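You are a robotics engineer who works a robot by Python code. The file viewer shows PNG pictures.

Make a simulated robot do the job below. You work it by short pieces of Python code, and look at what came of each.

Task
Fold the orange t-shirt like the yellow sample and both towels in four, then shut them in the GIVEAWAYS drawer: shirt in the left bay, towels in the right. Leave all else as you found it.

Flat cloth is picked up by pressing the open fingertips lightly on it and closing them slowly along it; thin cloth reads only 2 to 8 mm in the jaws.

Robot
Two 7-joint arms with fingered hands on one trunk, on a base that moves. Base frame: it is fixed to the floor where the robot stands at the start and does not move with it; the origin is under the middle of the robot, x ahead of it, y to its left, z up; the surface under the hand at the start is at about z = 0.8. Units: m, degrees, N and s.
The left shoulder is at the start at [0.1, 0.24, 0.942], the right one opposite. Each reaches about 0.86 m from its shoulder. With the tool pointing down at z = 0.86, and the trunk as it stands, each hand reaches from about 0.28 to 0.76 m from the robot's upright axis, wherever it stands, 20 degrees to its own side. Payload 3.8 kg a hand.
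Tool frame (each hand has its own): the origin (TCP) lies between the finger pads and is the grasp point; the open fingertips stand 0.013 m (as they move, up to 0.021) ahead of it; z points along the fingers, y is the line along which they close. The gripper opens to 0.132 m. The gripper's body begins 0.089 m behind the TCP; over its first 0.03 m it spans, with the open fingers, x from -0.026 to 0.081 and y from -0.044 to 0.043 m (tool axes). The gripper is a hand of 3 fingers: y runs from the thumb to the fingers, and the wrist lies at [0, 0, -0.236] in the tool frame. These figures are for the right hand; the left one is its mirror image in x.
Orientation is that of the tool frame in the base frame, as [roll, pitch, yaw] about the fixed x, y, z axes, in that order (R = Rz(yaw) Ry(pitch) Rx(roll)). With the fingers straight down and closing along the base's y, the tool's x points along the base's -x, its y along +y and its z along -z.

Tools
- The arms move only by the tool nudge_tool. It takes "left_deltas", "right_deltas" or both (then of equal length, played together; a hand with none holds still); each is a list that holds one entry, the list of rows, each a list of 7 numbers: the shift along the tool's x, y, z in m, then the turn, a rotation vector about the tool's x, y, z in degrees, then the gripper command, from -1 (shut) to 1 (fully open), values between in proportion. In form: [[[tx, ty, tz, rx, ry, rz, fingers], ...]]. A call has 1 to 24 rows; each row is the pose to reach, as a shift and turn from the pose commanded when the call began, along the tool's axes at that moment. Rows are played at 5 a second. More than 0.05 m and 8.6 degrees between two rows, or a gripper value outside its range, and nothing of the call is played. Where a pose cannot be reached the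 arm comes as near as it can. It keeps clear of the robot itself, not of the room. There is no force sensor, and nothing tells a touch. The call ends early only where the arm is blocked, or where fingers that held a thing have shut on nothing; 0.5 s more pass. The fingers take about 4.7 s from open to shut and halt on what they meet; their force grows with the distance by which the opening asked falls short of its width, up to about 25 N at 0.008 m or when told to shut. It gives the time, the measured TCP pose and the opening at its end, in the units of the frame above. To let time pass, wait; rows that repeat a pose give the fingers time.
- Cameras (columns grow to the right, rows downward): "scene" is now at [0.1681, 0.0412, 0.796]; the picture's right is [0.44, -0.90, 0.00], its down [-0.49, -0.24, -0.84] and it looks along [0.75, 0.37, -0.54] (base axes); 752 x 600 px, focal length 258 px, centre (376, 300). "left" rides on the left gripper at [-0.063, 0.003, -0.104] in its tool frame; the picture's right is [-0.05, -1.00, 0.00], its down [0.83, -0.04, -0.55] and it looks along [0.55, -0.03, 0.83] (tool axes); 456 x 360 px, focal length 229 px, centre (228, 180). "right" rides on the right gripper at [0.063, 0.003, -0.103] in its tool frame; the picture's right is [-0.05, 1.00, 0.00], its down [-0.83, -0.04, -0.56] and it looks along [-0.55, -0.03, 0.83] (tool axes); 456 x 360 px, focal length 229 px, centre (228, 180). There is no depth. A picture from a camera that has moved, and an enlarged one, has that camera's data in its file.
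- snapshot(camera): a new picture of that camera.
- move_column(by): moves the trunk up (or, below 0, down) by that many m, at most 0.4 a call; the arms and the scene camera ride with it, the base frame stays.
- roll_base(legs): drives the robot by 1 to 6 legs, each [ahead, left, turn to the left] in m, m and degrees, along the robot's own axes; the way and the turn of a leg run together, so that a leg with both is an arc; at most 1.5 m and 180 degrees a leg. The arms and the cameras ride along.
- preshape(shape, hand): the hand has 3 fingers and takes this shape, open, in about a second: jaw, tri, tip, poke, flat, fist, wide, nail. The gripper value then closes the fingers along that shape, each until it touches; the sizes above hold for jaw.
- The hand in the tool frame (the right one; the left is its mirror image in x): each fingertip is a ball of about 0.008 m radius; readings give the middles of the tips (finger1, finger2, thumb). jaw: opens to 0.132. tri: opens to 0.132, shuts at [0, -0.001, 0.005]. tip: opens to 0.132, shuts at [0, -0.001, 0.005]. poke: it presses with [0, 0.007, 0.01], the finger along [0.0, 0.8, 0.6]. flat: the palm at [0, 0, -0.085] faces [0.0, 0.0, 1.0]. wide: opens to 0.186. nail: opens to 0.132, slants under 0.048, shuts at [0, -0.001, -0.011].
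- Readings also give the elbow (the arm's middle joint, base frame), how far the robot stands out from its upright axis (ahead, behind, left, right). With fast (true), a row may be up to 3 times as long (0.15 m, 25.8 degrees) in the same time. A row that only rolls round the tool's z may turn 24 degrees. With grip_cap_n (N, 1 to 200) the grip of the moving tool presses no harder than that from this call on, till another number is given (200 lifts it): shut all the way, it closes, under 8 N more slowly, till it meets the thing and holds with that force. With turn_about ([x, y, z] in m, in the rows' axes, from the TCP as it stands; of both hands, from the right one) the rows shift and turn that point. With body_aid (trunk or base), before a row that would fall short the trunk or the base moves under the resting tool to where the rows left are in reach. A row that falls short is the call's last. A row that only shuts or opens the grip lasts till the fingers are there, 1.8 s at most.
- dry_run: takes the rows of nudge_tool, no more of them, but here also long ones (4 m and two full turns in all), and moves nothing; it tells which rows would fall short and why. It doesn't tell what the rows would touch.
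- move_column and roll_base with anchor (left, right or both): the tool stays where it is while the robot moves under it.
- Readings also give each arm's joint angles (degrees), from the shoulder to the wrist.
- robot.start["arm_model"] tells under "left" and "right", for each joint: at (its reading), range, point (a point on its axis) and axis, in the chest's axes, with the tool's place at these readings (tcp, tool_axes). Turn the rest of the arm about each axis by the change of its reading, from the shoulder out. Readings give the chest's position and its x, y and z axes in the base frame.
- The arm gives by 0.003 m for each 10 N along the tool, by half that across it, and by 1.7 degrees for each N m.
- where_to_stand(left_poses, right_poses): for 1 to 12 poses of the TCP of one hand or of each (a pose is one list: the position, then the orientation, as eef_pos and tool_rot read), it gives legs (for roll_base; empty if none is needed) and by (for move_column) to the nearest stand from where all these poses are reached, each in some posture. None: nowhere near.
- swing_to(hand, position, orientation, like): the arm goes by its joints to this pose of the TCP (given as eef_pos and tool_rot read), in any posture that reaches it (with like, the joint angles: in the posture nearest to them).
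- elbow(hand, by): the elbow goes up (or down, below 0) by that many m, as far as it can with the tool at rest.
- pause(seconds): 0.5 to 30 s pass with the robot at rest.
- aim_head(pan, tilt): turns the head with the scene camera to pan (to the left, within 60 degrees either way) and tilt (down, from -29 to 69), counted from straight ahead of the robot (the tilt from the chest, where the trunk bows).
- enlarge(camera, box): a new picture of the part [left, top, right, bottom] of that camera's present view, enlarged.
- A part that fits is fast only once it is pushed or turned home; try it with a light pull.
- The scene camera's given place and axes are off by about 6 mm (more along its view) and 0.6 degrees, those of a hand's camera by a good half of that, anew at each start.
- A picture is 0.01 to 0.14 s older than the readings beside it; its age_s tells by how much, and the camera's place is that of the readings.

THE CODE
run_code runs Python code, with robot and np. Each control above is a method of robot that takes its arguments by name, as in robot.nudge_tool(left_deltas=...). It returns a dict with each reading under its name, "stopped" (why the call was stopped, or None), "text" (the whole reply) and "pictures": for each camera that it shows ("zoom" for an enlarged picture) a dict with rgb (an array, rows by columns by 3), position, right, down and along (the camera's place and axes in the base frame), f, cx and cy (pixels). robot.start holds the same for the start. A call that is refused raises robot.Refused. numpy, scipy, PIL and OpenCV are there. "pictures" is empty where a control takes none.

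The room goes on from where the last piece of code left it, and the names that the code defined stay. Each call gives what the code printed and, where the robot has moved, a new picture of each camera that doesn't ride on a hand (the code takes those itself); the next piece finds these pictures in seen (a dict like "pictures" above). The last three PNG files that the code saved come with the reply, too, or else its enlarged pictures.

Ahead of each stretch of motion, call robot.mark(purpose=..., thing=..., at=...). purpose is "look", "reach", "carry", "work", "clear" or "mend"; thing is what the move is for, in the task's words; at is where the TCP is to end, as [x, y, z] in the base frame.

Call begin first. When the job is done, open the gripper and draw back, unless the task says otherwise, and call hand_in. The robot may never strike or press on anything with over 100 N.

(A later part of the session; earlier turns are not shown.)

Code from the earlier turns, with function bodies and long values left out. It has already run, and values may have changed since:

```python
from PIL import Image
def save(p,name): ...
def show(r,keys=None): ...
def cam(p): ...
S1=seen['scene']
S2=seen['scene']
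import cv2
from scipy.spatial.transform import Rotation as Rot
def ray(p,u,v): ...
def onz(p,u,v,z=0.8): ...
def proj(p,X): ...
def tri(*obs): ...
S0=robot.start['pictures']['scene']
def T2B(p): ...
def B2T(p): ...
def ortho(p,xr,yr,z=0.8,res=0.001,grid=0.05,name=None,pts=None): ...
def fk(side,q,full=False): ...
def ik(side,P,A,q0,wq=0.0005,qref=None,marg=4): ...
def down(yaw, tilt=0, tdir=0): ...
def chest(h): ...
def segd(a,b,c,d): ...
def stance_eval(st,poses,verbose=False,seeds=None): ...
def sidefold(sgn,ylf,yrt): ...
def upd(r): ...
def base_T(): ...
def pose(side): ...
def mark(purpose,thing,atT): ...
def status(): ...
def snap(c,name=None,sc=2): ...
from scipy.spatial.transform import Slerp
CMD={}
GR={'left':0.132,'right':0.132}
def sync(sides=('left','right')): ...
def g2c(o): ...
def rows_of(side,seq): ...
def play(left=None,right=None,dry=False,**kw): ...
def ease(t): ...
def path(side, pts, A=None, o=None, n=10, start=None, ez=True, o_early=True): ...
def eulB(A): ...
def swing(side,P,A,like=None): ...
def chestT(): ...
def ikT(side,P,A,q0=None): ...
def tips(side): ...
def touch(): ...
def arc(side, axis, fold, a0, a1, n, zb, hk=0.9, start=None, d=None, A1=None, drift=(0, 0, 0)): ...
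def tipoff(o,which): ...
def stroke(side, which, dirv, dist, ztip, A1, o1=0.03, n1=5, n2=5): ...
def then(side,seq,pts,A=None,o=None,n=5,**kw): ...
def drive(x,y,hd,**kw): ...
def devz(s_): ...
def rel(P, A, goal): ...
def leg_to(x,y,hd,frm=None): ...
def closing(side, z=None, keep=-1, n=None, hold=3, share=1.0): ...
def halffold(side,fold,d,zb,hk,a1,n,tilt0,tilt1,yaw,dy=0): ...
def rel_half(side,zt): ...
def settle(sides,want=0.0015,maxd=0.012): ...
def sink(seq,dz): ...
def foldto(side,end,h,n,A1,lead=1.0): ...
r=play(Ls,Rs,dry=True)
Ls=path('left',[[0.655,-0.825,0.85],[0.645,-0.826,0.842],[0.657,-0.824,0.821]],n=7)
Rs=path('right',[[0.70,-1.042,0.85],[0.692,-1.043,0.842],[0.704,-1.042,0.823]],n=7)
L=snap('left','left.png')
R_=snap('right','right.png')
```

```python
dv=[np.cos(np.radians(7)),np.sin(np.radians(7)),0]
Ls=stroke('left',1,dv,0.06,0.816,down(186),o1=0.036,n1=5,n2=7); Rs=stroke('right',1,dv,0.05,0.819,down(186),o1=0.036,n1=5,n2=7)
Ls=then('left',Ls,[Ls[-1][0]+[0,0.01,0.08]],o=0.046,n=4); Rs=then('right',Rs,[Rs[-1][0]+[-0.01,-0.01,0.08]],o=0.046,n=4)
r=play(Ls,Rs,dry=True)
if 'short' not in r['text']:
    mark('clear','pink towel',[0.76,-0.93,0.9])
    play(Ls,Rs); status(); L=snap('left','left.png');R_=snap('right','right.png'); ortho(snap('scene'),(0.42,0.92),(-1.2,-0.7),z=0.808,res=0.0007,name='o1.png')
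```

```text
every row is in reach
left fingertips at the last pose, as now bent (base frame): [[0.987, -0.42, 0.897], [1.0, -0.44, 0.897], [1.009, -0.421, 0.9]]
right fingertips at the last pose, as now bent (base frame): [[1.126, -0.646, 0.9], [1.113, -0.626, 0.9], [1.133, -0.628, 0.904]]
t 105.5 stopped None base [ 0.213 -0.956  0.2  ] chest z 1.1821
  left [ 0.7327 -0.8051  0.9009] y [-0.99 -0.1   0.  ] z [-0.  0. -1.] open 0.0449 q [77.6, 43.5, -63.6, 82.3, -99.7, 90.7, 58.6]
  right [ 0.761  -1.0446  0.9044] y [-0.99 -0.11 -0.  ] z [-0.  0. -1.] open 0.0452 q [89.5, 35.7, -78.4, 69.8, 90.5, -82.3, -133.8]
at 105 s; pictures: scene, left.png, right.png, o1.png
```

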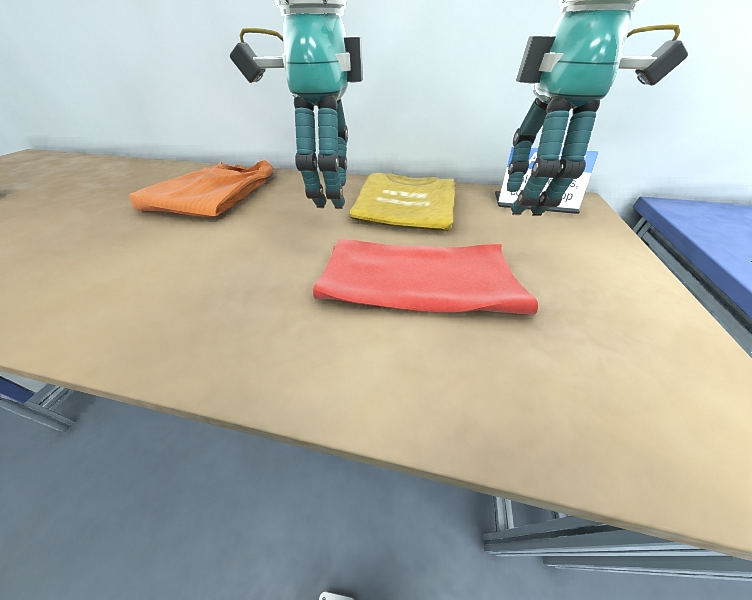

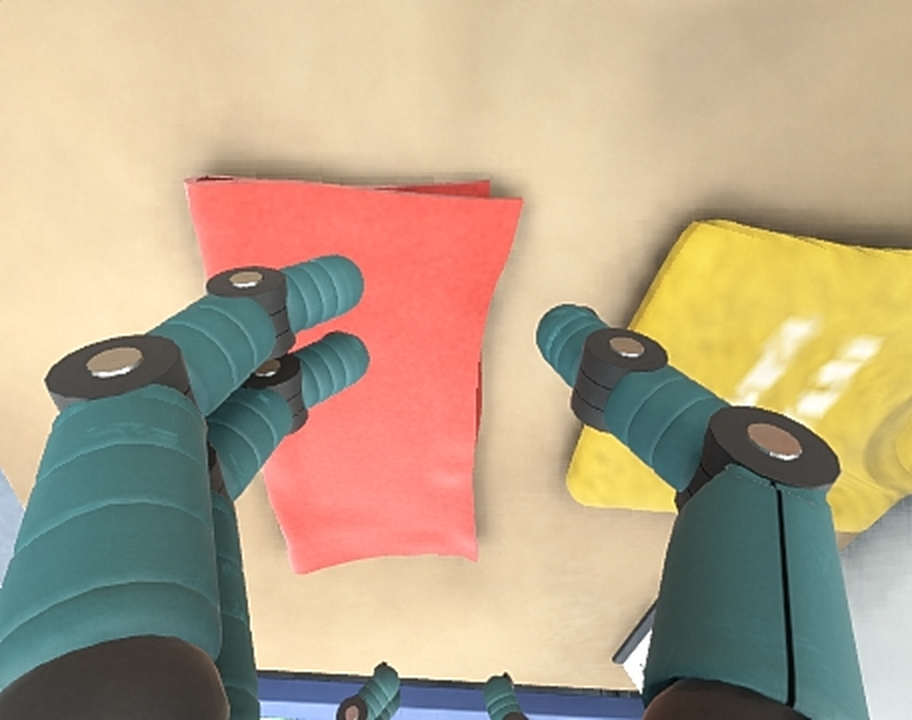

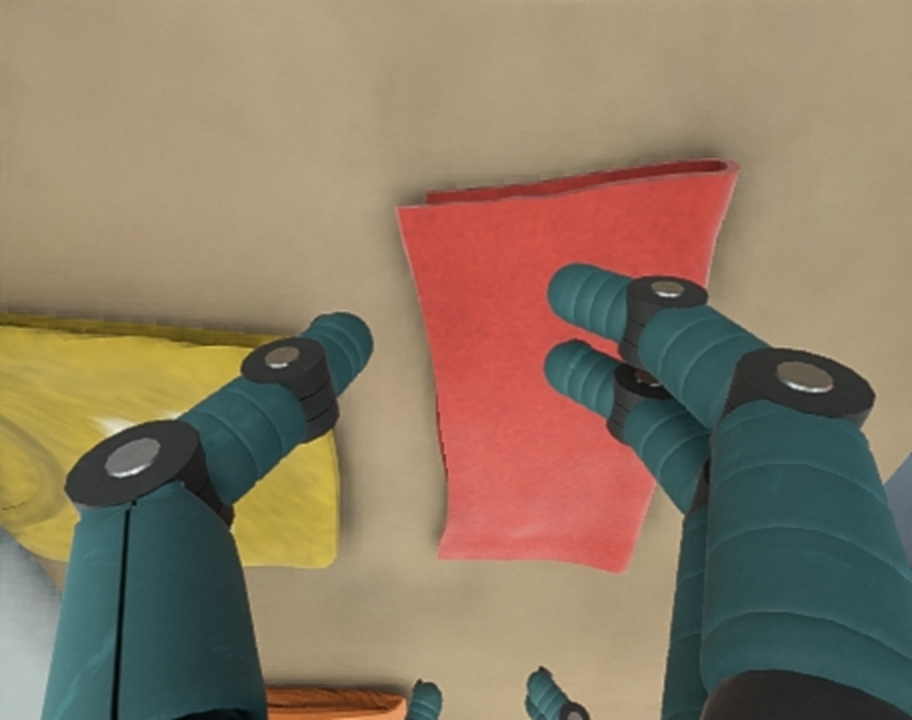

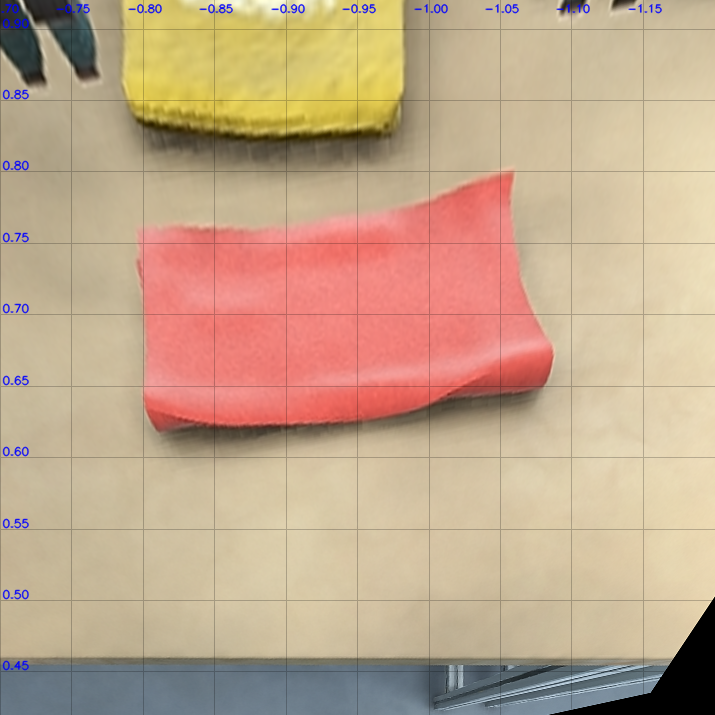

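```python
for n,uv,z in [('fold',(186,181),0.808),('bot',(489,181),0.801),('top',(523,200),0.805),('mid',(345,185),0.805),('Rfold',(297,573),0.81),('Rtop',(477,560),0.808)]: print('L',n,np.round(B2T(onz(L,uv[0]/2,uv[1]/2,z)),4))
for n,uv,z in [('fold',(739,166),0.812),('bot',(427,193),0.804),('top',(397,208),0.81),('mid',(570,185),0.808)]: print('R',n,np.round(B2T(onz(R_,uv[0]/2,uv[1]/2,z)),4))
mark('reach','pink towel, left end',[0.683,-0.812,0.81])
Ls=path('left',[[0.70,-0.808,0.885],[0.685,-0.812,0.835]],down(96),0.046,15); Rs=path('right',[[0.62,-1.2,0.93]],down(150),0.046,15)
r=play(Ls,Rs,dry=True)
if 'short' not in r['text']:
    play(Ls,Rs); L=snap('left','left.png')
```

```text
L fold [ 0.6196 -0.8016  0.808 ]
L bot [ 0.7431 -0.7841  0.801 ]
L top [ 0.7585 -0.7886  0.805 ]
L mid [ 0.6836 -0.794   0.805 ]
L Rfold [ 0.6547 -1.0756  0.81  ]
L Rtop [ 0.7841 -1.0419  0.808 ]
R fold [ 0.6503 -1.0762  0.812 ]
R bot [ 0.775  -1.0573  0.804 ]
R top [ 0.7873 -1.052   0.81  ]
R mid [ 0.7153 -1.0646  0.808 ]
every row is in reach
left fingertips at the last pose, as now bent (base frame): [[0.956, -0.419, 0.829], [0.936, -0.431, 0.829], [0.978, -0.479, 0.831]]
right fingertips at the last pose, as now bent (base frame): [[1.033, -0.84, 0.925], [1.035, -0.816, 0.925], [1.097, -0.834, 0.926]]
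at 109 s; pictures: scene, left.png
```

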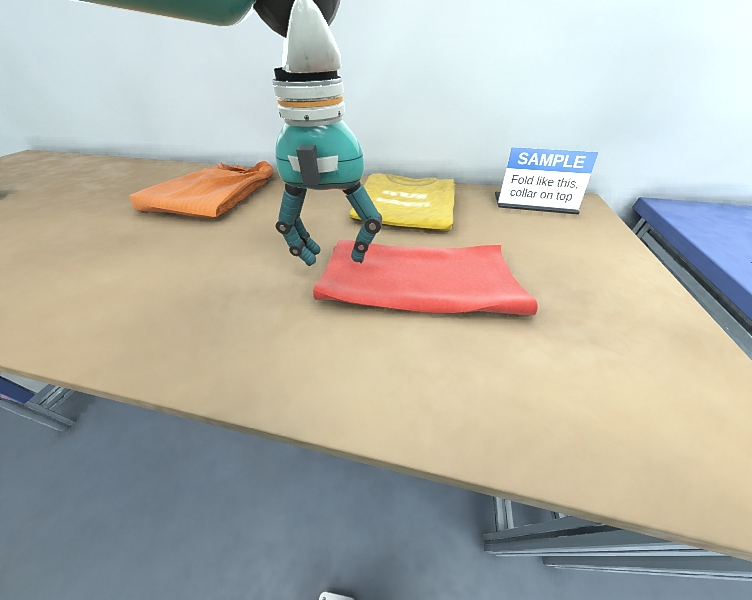

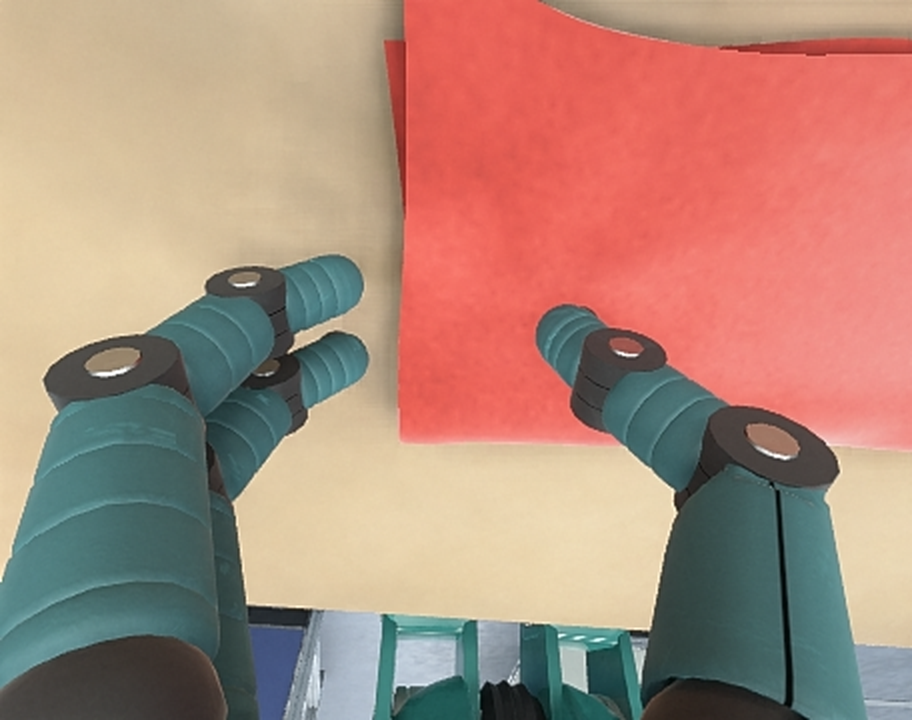

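```python
play(path('left',[[0.693,-0.813,0.808]],down(96,2,-84),n=4)); touch()
zc=settle(('left',),want=0.002); print(zc)
play(sink(closing('left',zc['left']),0.0015)); touch()
L=snap('left','left.png'); ortho(snap('scene'),(0.42,0.92),(-1.2,-0.7),z=0.808,res=0.0007,name='o1.png');
```

```text
left cmd [ 0.693 -0.813  0.808] dev mm [-0.3 -0.7  2.6] rot [-0.2  0.1  0.1] open 0.0452 tips [[-0.0129, 0.0306, 0.0059], [0.0117, 0.031, 0.0066], [0.0, -0.032, 0.0039]]
right cmd [ 0.62 -1.2   0.93] dev mm [-0.  -0.3 -0.1] rot [-0.1 -0.   0.1] open 0.0452 tips [[0.0124, 0.0319, 0.0049], [-0.0122, 0.0311, 0.0051], [0.0002, -0.032, 0.0037]]
{'left': np.float64(0.8086)}
left cmd [ 0.6952 -0.8339  0.8064] dev mm [0.3 0.8 3.2] rot [ 0.  -0.1  0.2] open 0.0148 tips [[-0.0123, 0.0102, 0.0032], [0.0123, 0.0113, 0.003], [-0.0004, -0.0092, 0.0004]]
right cmd [ 0.62 -1.2   0.93] dev mm [-0.3 -0.2  0.1] rot [-0.1 -0.   0.1] open 0.0452 tips [[0.0124, 0.0319, 0.0049], [-0.0122, 0.0311, 0.0051], [0.0002, -0.032, 0.0037]]
at 113 s; pictures: scene, left.png, o1.png
```

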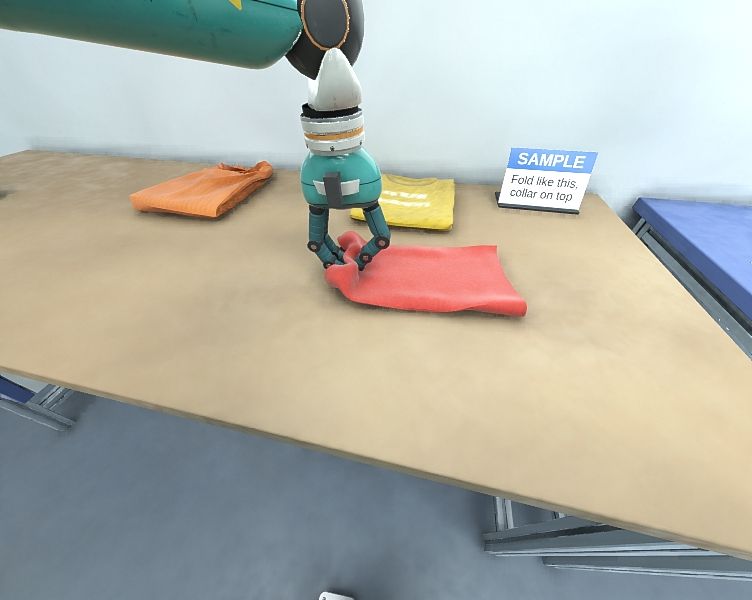

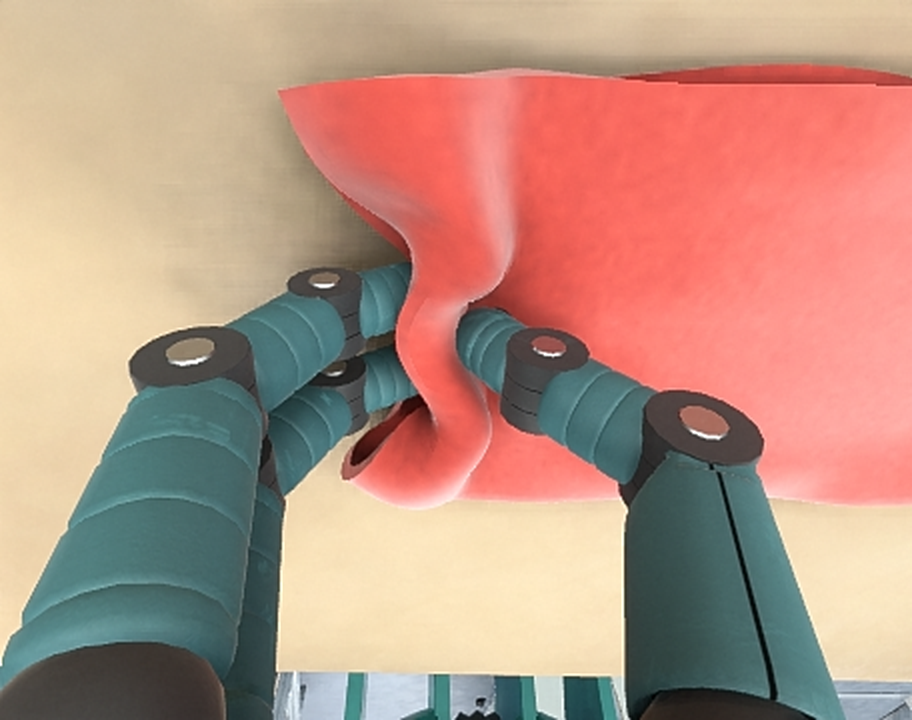

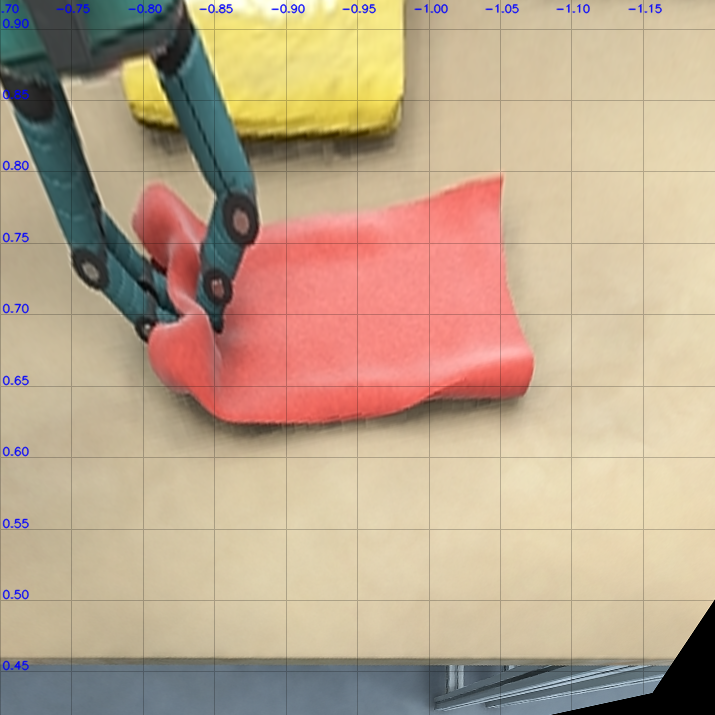

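```python
mark('work','pink towel: second fold',[0.713,-0.987,0.83])
Ls=foldto('left',[0.712,-0.987,0.829],0.075,16,down(97,15,97))
r=play(Ls,dry=True)
if 'short' not in r['text']:
    play(Ls); touch(); L=snap('left','left.png'); S=snap('scene'); ortho(S,(0.52,0.87),(-1.15,-0.8),z=0.81,res=0.0005,name='o1.png')
    z=robot.enlarge(camera='scene',box=[390,210,560,340])['pictures']['zoom']; save(z,'z2.png')
```

```text
every row is in reach
left fingertips at the last pose, as now bent (base frame): [[1.064, -0.583, 0.829], [1.043, -0.596, 0.829], [1.064, -0.607, 0.827]]
left cmd [ 0.712 -0.987  0.829] dev mm [-0.1 -0.4  0.5] rot [-0.2 -0.2 -0.1] open 0.0125 tips [[-0.0114, 0.0113, 0.0039], [0.0121, 0.0111, 0.0051], [0.0004, -0.0092, 0.0008]]
right cmd [ 0.62 -1.2   0.93] dev mm [-0.1 -0.4  0.2] rot [-0.1 -0.   0. ] open 0.0452 tips [[0.0124, 0.0319, 0.0049], [-0.0122, 0.0311, 0.0051], [0.0002, -0.032, 0.0037]]
at 117 s; pictures: scene, left.png, o1.png, z2.png
```

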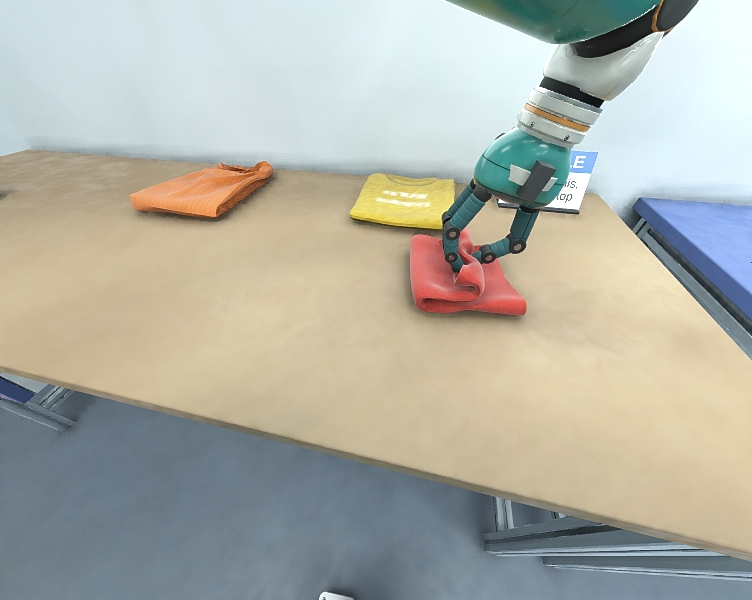

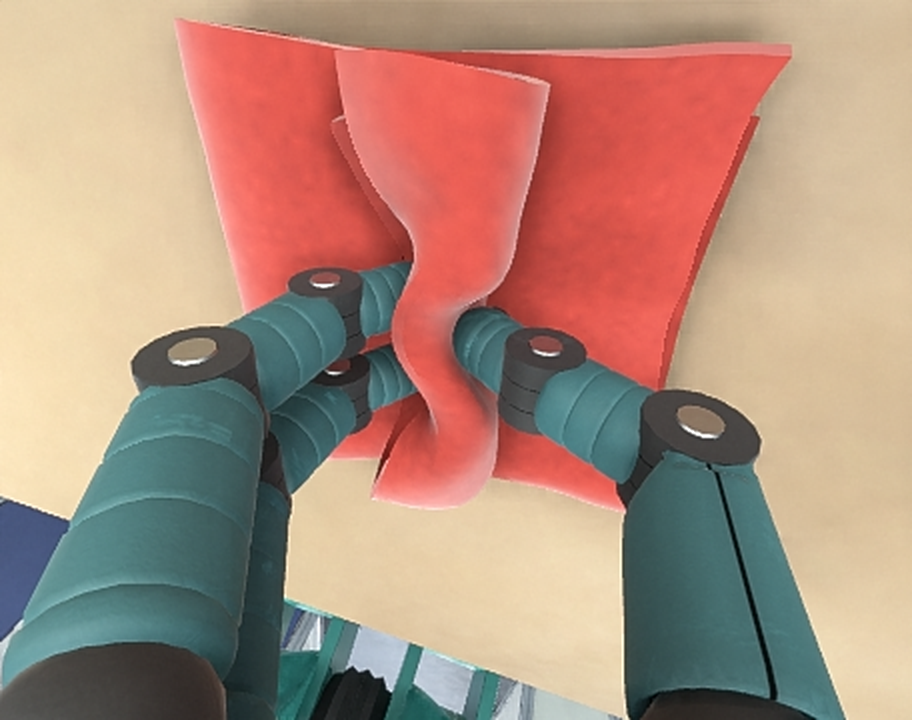

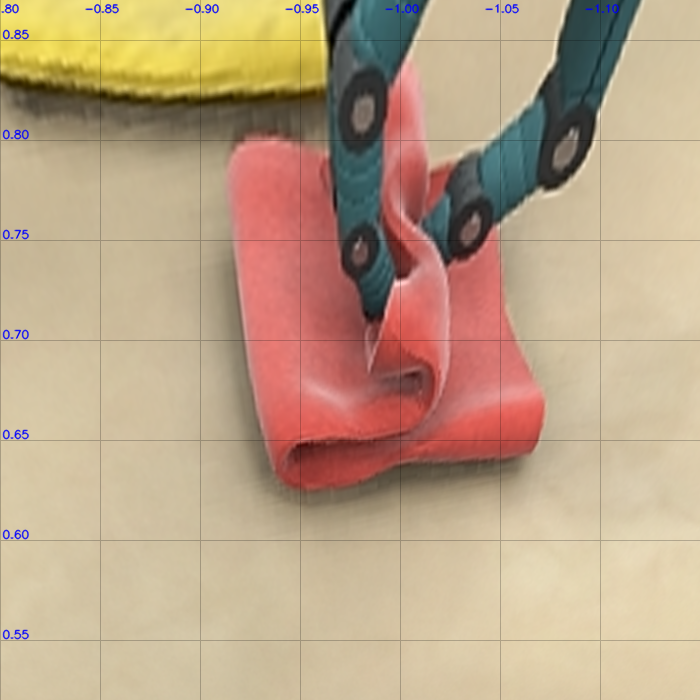

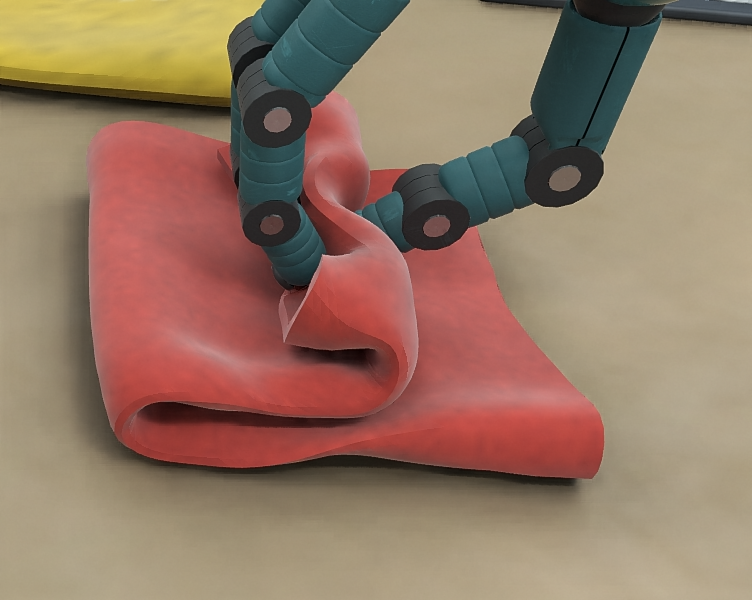

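```python
dv=[np.sin(np.radians(7)),-np.cos(np.radians(7)),0]
Ls=stroke('left',1,dv,0.055,0.825,down(97,10,-40),o1=0.04,n1=6,n2=7)
Ls=then('left',Ls,[Ls[-1][0]+[-0.005,0,0.05],[0.68,-0.98,0.93]],down(97),o=0.046,n=6)
r=play(Ls,dry=True)
if 'short' not in r['text']:
    mark('clear','pink towel',[0.68,-0.98,0.93])
    play(Ls); status(); L=snap('left','left.png'); S=snap('scene'); ortho(L,(0.55,0.85),(-1.15,-0.85),z=0.81,res=0.0005,name='o1.png')
    z=robot.enlarge(camera='scene',box=[390,210,560,340])['pictures']['zoom']; save(z,'z2.png')
```

```text
every row is in reach
left fingertips at the last pose, as now bent (base frame): [[1.032, -0.591, 0.926], [1.012, -0.603, 0.925], [1.032, -0.614, 0.929]]
t 120.9 stopped None base [ 0.213 -0.956  0.2  ] chest z 1.1826
  left [ 0.6796 -0.98    0.9302] y [-0.12  0.99 -0.  ] z [ 0. -0. -1.] open 0.0445 q [88.5, 24.2, -68.7, 80.0, -97.2, 91.7, -10.8]
  right [ 0.62   -1.2001  0.9302] y [-0.87  0.5  -0.  ] z [ 0. -0. -1.] open 0.0452 q [81.3, 73.4, -76.0, 115.7, 90.9, -79.7, -89.9]
at 121 s; pictures: scene, left.png, o1.png, z2.png
```

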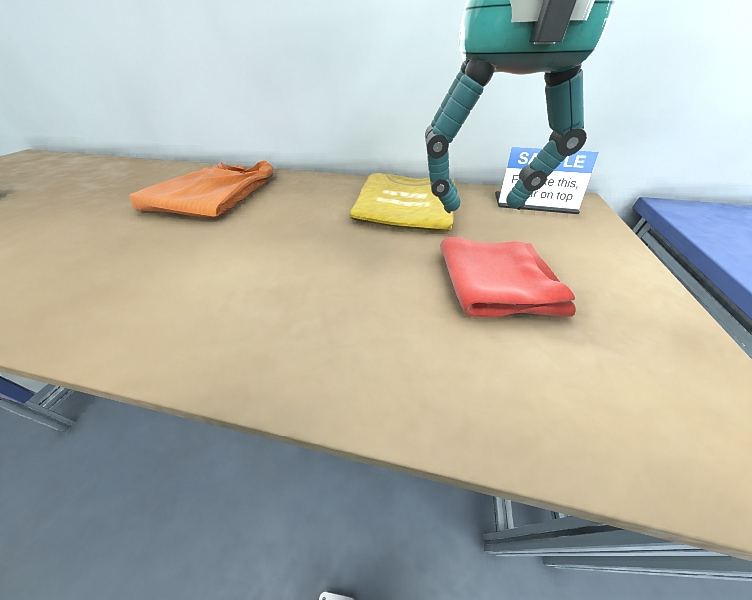

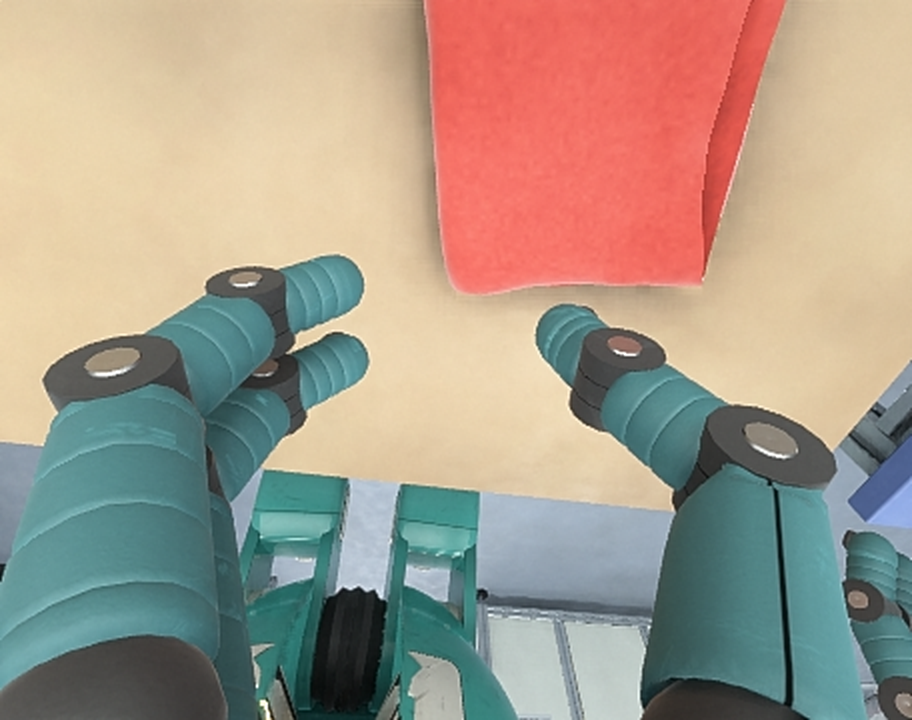

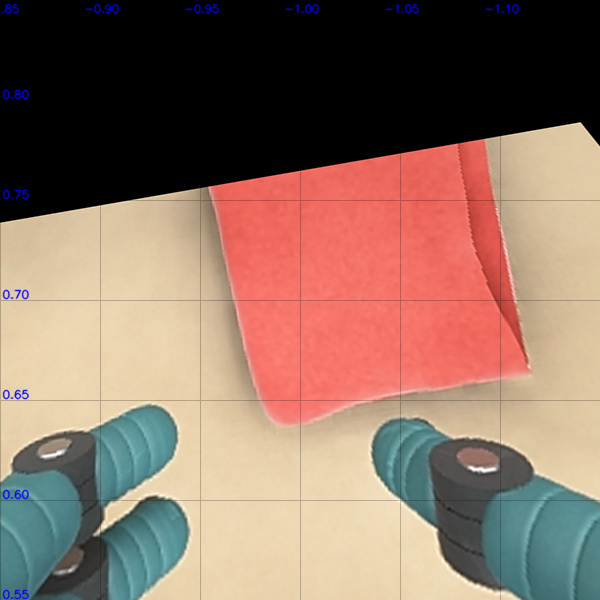

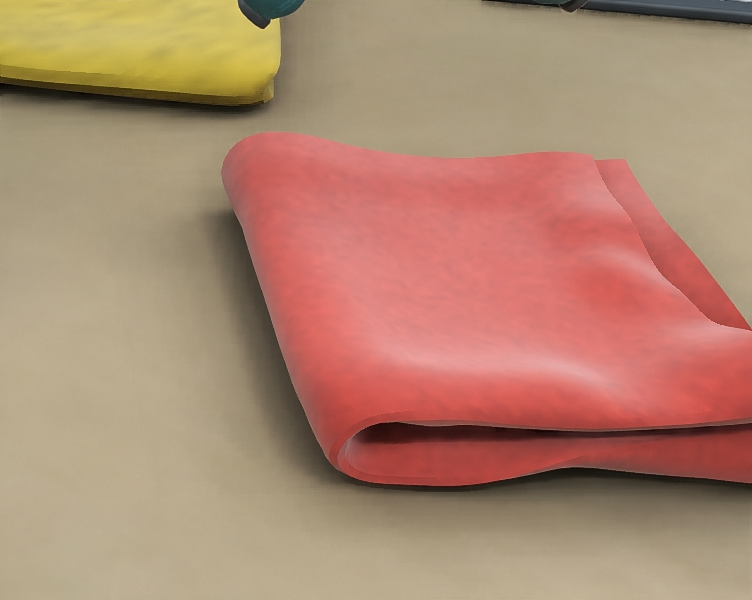

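```python
mark('reach','green towel',[0.68,0.03,0.93])
drive(0.215,0.05,0); status()
S=snap('scene'); L=snap('left','left.png'); R_=snap('right','right.png')
c=proj(S,T2B([0.76,0.11,0.83])); print(c)
ZS=robot.enlarge(camera='scene',box=[int(c[0]-110),int(c[1]-75),int(c[0]+110),int(c[1]+85)])['pictures']['zoom']; save(ZS,'z2.png')
```

```text
t 129.9 stopped None base [ 0.239  0.049 -2.6  ] chest z 1.1826
  left [0.7005 0.0023 0.9302] y [-0.07  1.   -0.  ] z [ 0. -0. -1.] open 0.0445 q [88.6, 24.0, -68.8, 79.6, -97.1, 91.9, -11.0]
  right [ 0.6309 -0.2148  0.9298] y [-0.84  0.54 -0.  ] z [ 0. -0. -1.] open 0.0452 q [81.3, 73.4, -76.0, 115.7, 90.9, -79.7, -89.9]
[379.18079743 241.10841373]
at 130 s; pictures: scene, left.png, right.png, z2.png
```

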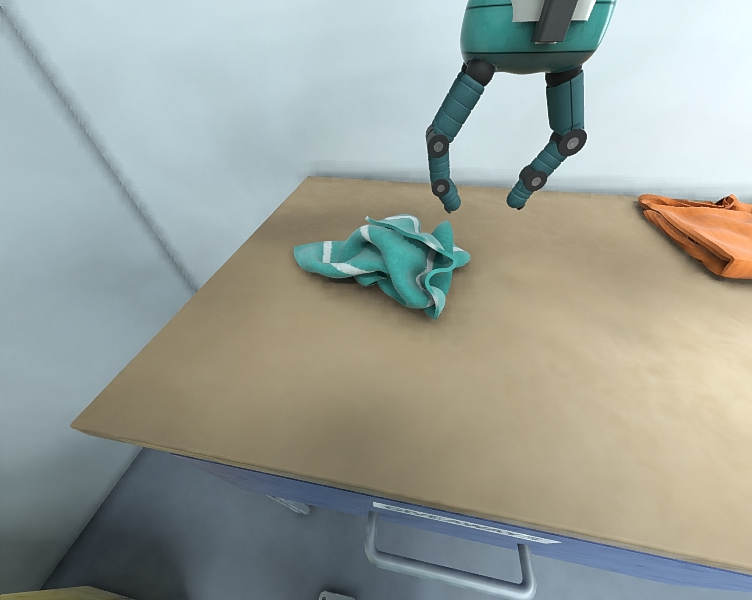

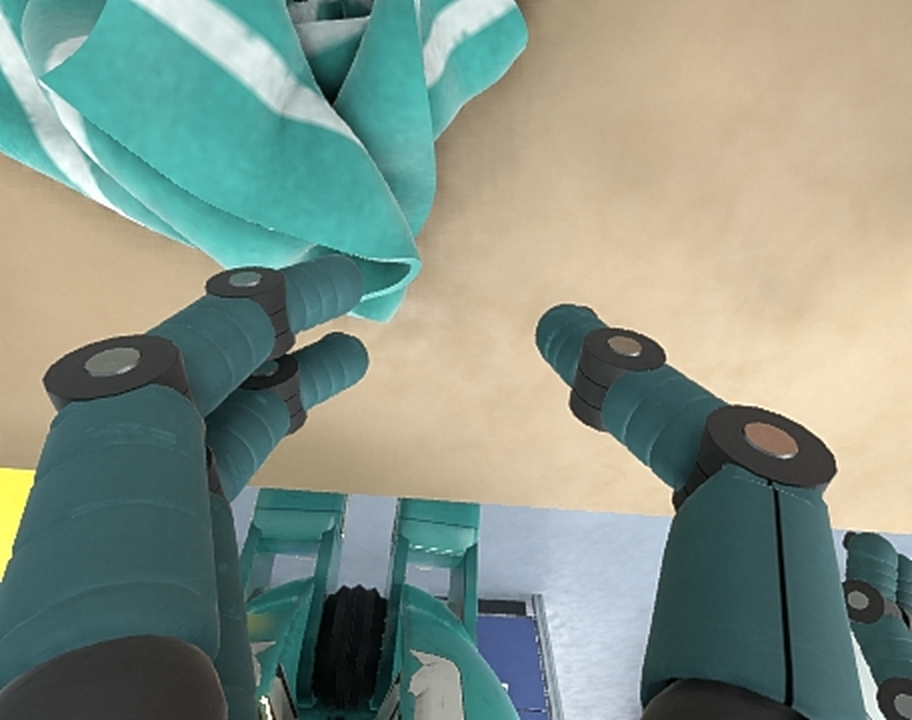

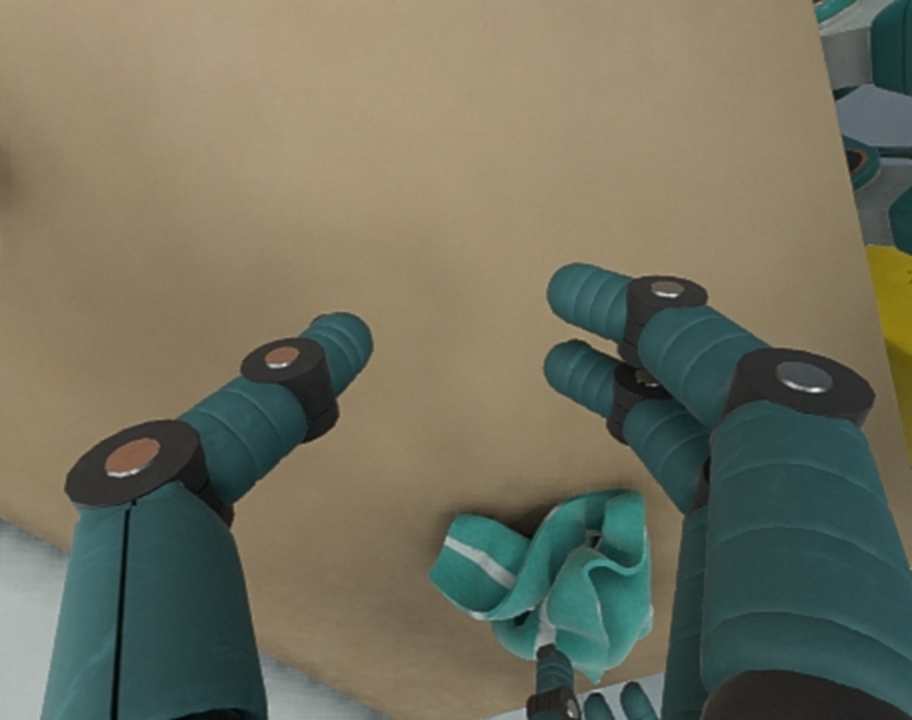

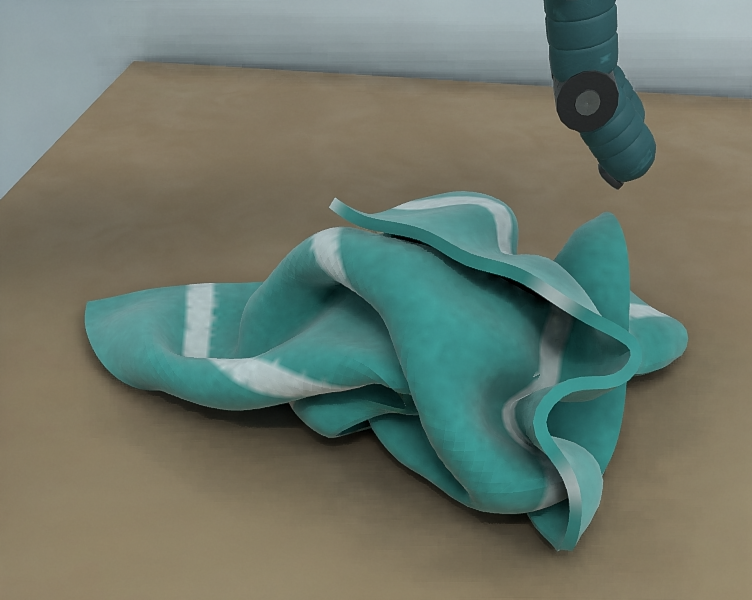

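```python
def zoom(c,box,name=None,sc=None):
    z=robot.enlarge(camera=c,box=[int(v) for v in box])['pictures']['zoom']
    if name:
        sc=sc or (1 if c=='scene' else 2)
        Image.fromarray(z['rgb']).resize((z['rgb'].shape[1]*sc,z['rgb'].shape[0]*sc),Image.LANCZOS).save(name)
    return z
ZR=zoom('right',[205,235,345,350],'z1.png')
ZS2=zoom('scene',[365,230,490,330],'z2.png')
ZL=zoom('left',[100,80,250,190],'z3.png')
print('corner A',B2T(tri((ZS,333,204),(L,42/2,78/2),(R_,598/2,681/2))[0]),tri((ZS,333,204),(L,42/2,78/2),(R_,598/2,681/2))[1])
print('low end',B2T(tri((ZS,565,548),(L,388/2,321/2))[0]),tri((ZS,565,548),(L,388/2,321/2))[1])
```

```text
corner A [0.7419324  0.12679087 0.87575347] [array([-5.4, -2. ]), array([6.4, 1.6]), array([-0.2,  0.8])]
low end [0.63626085 0.02851766 0.81148862] [array([-11. ,  -2.8]), array([3.4, 0.9])]
at 130 s; pictures: z1.png, z2.png, z3.png
```

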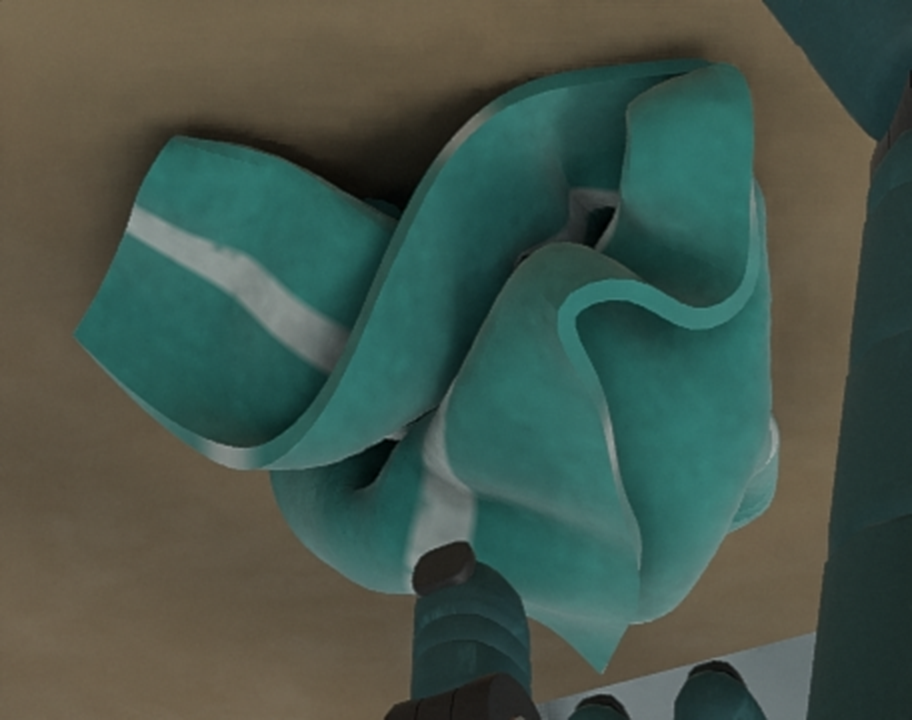

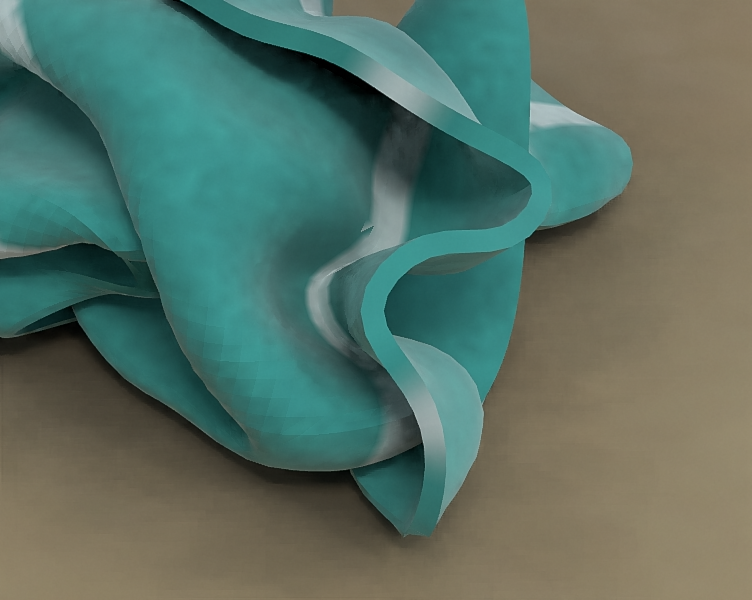

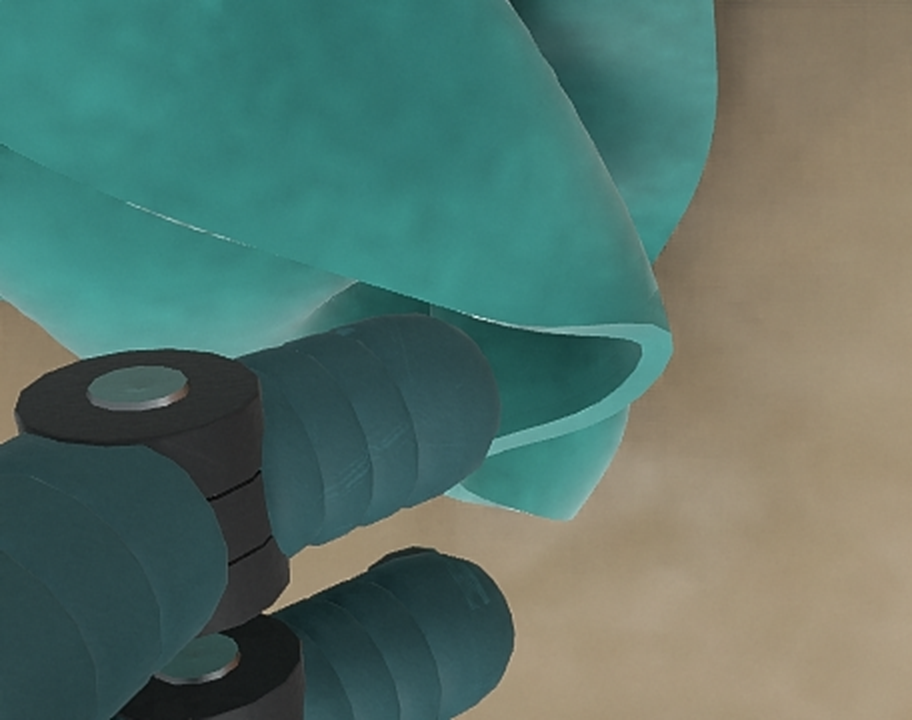

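```python
def T3(*o):
    X,e=tri(*o); return np.round(B2T(X),3),[list(x) for x in e]
for z in (0.805,0.82,0.835): 
    X=onz(ZR,78/2,335/2,z); print('C at z',z,np.round(B2T(X),3),'S2',np.round(proj(S2,X)),'S1',np.round(proj(S1,X)),'ZS',np.round(proj(ZS,X)),'S0',np.round(proj(S0,X)))
print('flap near',T3((ZR,175/2,137/2),(ZS,688,345),(L,527/2,42/2)))
print('fin top',T3((ZR,255/2,465/2),(ZS,610,214)))
print('bend1',T3((ZR,565/2,320/2),(ZS2,545,190),(ZL,668/2,345/2)))
print('bend2',T3((ZR,725/2,320/2),(ZS2,372,300)))
print('stripe2',T3((ZR,753/2,205/2),(ZS2,425,405)))
print('stripe1',T3((ZR,612/2,445/2),(ZS2,405,92),(ZL,170/2,218/2)))
print('B',T3((ZR,735/2,67/2),(ZS2,425,535)))
print('D?',np.round(B2T(onz(ZS,87,305,0.815)),3))
im=[cv2.resize(np.asarray(p['rgb'])[y0:y1,x0:x1],(600,400),interpolation=cv2.INTER_CUBIC) for p,(x0,y0,x1,y1) in ((S0,(240,40,390,140)),(S1,(245,205,395,305)),(S2,(0,305,150,405)))]
Image.fromarray(np.vstack(im)).save('z1.png')
```

```text
C at z 0.805 [0.835 0.028 0.805] S2 [102. 333.] S1 [354. 248.] ZS [559. 261.] S0 [355. 128.]
C at z 0.82 [0.819 0.009 0.82 ] S2 [111. 326.] S1 [361. 244.] ZS [604. 254.] S0 [363. 119.]
C at z 0.835 [ 0.804 -0.01   0.835] S2 [121. 319.] S1 [368. 241.] ZS [655. 246.] S0 [372. 109.]
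flap near (array([ 0.768, -0.023,  0.805]), [[np.float64(-5.0), np.float64(5.6)], [np.float64(-13.7), np.float64(4.1)], [np.float64(5.6), np.float64(4.7)]])
fin top (array([0.772, 0.016, 0.865]), [[np.float64(-0.1), np.float64(0.8)], [np.float64(0.1), np.float64(0.7)]])
bend1 (array([0.69 , 0.012, 0.858]), [[np.float64(0.6), np.float64(-4.6)], [np.float64(-22.6), np.float64(-12.8)], [np.float64(14.5), np.float64(5.0)]])
bend2 (array([0.663, 0.04 , 0.851]), [[np.float64(2.5), np.float64(-10.5)], [np.float64(-3.8), np.float64(-23.1)]])
stripe2 (array([0.647, 0.028, 0.838]), [[np.float64(1.9), np.float64(-6.4)], [np.float64(-3.1), np.float64(-14.7)]])
stripe1 (array([0.703, 0.054, 0.87 ]), [[np.float64(1.2), np.float64(13.1)], [np.float64(-84.8), np.float64(-21.4)], [np.float64(92.0), np.float64(18.7)]])
B (array([0.639, 0.023, 0.809]), [[np.float64(1.3), np.float64(-3.5)], [np.float64(-2.1), np.float64(-8.4)]])
D? [0.744 0.24  0.815]
at 130 s; pictures: z1.png
```

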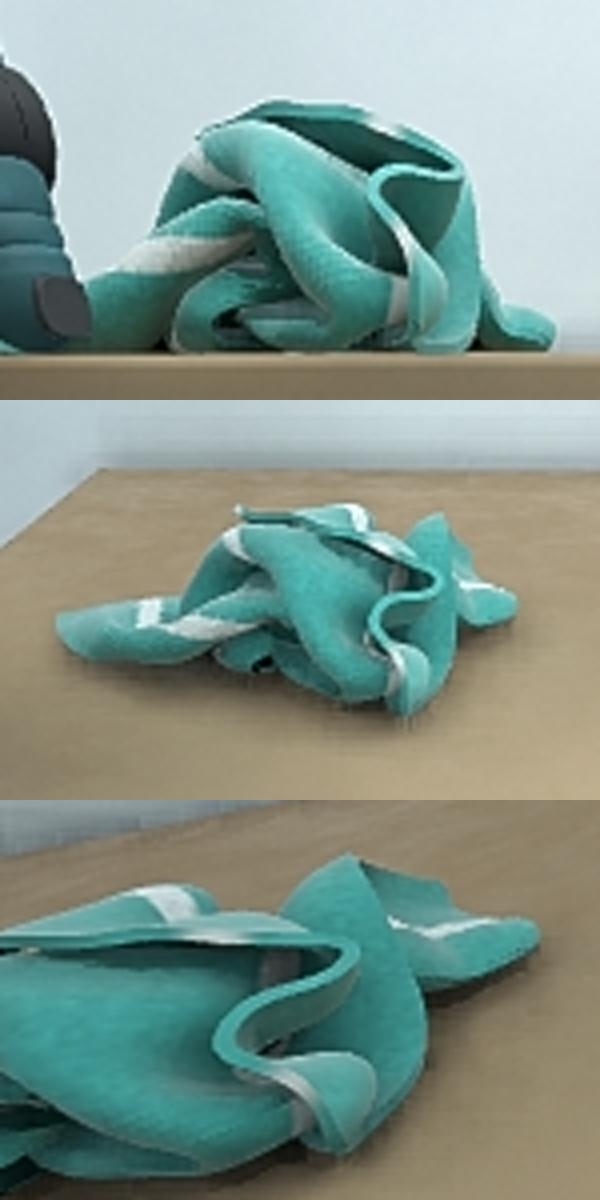

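```python
Ac=np.array([0.742,0.127,0.876]); dg=np.array([np.cos(np.radians(-73)),np.sin(np.radians(-73)),0])
AA=down(107,42,-73)
pre=Ac-dg*0.025+[0,0,0.02]
mark('reach','green towel, top corner',Ac+dg*0.025)
Ls=path('left',[[0.72,0.11,0.945],pre],AA,0.042,12)
r=play(Ls,dry=True)
if 'short' not in r['text']:
    play(Ls); status(); L=snap('left','left.png'); R_=snap('right'); ZS=zoom('scene',[270,166,490,326],'z2.png')
```

```text
every row is in reach
left fingertips at the last pose, as now bent (base frame): [[0.6, 0.466, 0.872], [0.582, 0.451, 0.872], [0.623, 0.424, 0.914]]
t 132.8 stopped None base [ 0.238  0.049 -2.6  ] chest z 1.1826
  left [0.7347 0.1506 0.8958] y [-0.22  0.71 -0.67] z [ 0.2  -0.64 -0.74] open 0.0413 q [51.3, 58.7, -47.8, 101.8, -90.0, 52.5, -29.2]
  right [ 0.6307 -0.2151  0.9298] y [-0.84  0.54 -0.  ] z [ 0. -0. -1.] open 0.0452 q [81.3, 73.4, -76.0, 115.7, 90.9, -79.7, -89.9]
at 133 s; pictures: scene, left.png, z2.png
```

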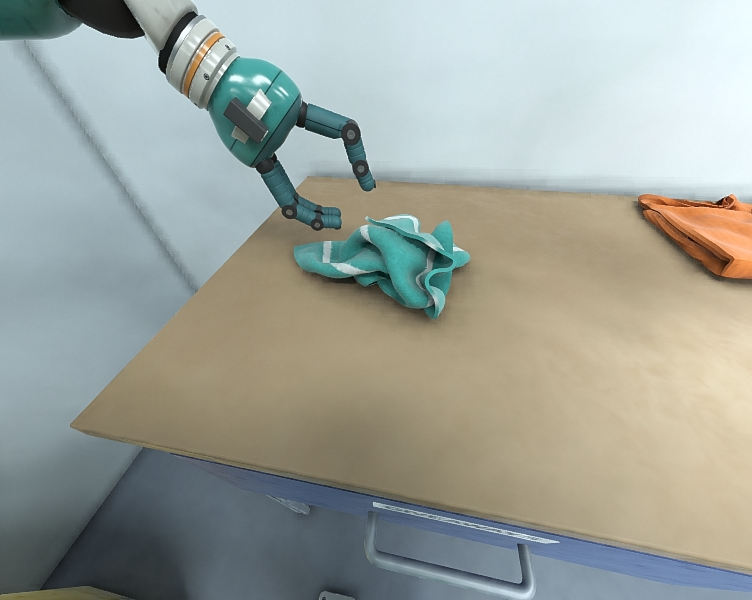

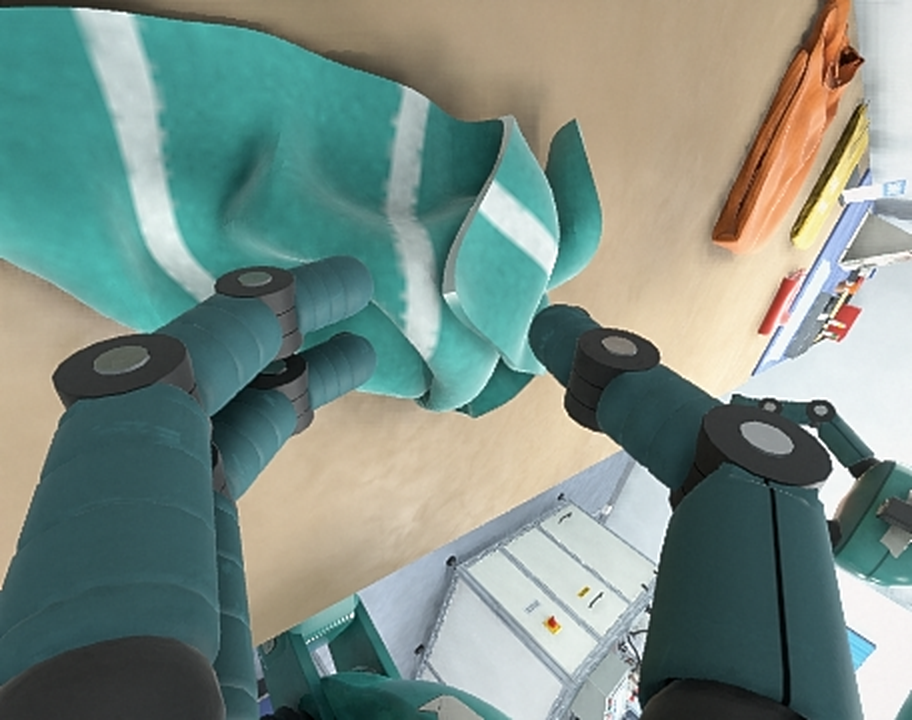

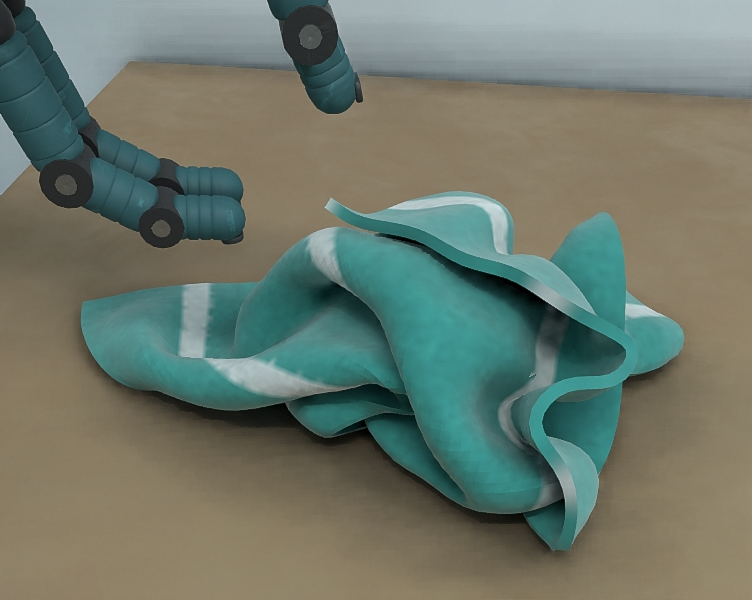

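```python
print(T3((ZS,329,203),(L,447/2,295/2)))
print('finger near by cams',T3((ZS,222,217),(L,350/2,360/2)),'thumb',T3((ZS,333,92),(L,565/2,338/2)))
print(np.round(tips('left'),3))
print('hump',T3((ZS,455,193),(L,510/2,118/2)))
print('bulge stripe',T3((ZS,320,229),(L,428/2,358/2)))
for uv in [(415,85),(100,10),(0,5)]: print(np.round(B2T(onz(L,uv[0]/2,uv[1]/2,0.805)),3))
```

```text
(array([0.74 , 0.128, 0.873]), [[np.float64(-9.3), np.float64(8.5)], [np.float64(7.3), np.float64(-1.5)]])
finger near by cams (array([0.721, 0.164, 0.875]), [[np.float64(-7.3), np.float64(3.9)], [np.float64(5.4), np.float64(-1.9)]]) thumb (array([0.743, 0.124, 0.915]), [[np.float64(-4.9), np.float64(7.9)], [np.float64(5.9), np.float64(-0.4)]])
[[0.741 0.171 0.873]
 [0.718 0.163 0.873]
 [0.742 0.126 0.913]]
hump (array([0.802, 0.085, 0.845]), [[np.float64(-13.8), np.float64(16.7)], [np.float64(12.4), np.float64(-2.0)]])
bulge stripe (array([0.718, 0.128, 0.873]), [[np.float64(-12.5), np.float64(9.9)], [np.float64(8.3), np.float64(-2.0)]])
[0.801 0.113 0.805]
[0.786 0.211 0.805]
[0.78  0.229 0.805]
at 133 s; pictures: none, as the robot has not moved
```

```python
AA=down(95,42,-85)
Ls=path('left',[[0.746,0.135,0.880],[0.750,0.100,0.878]],AA,0.042,7)
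play(Ls); L=snap('left','z1.png'); zoom('scene',[300,176,440,286],'z2.png');
```

```text
at 135 s; pictures: scene, z1.png, z2.png
```

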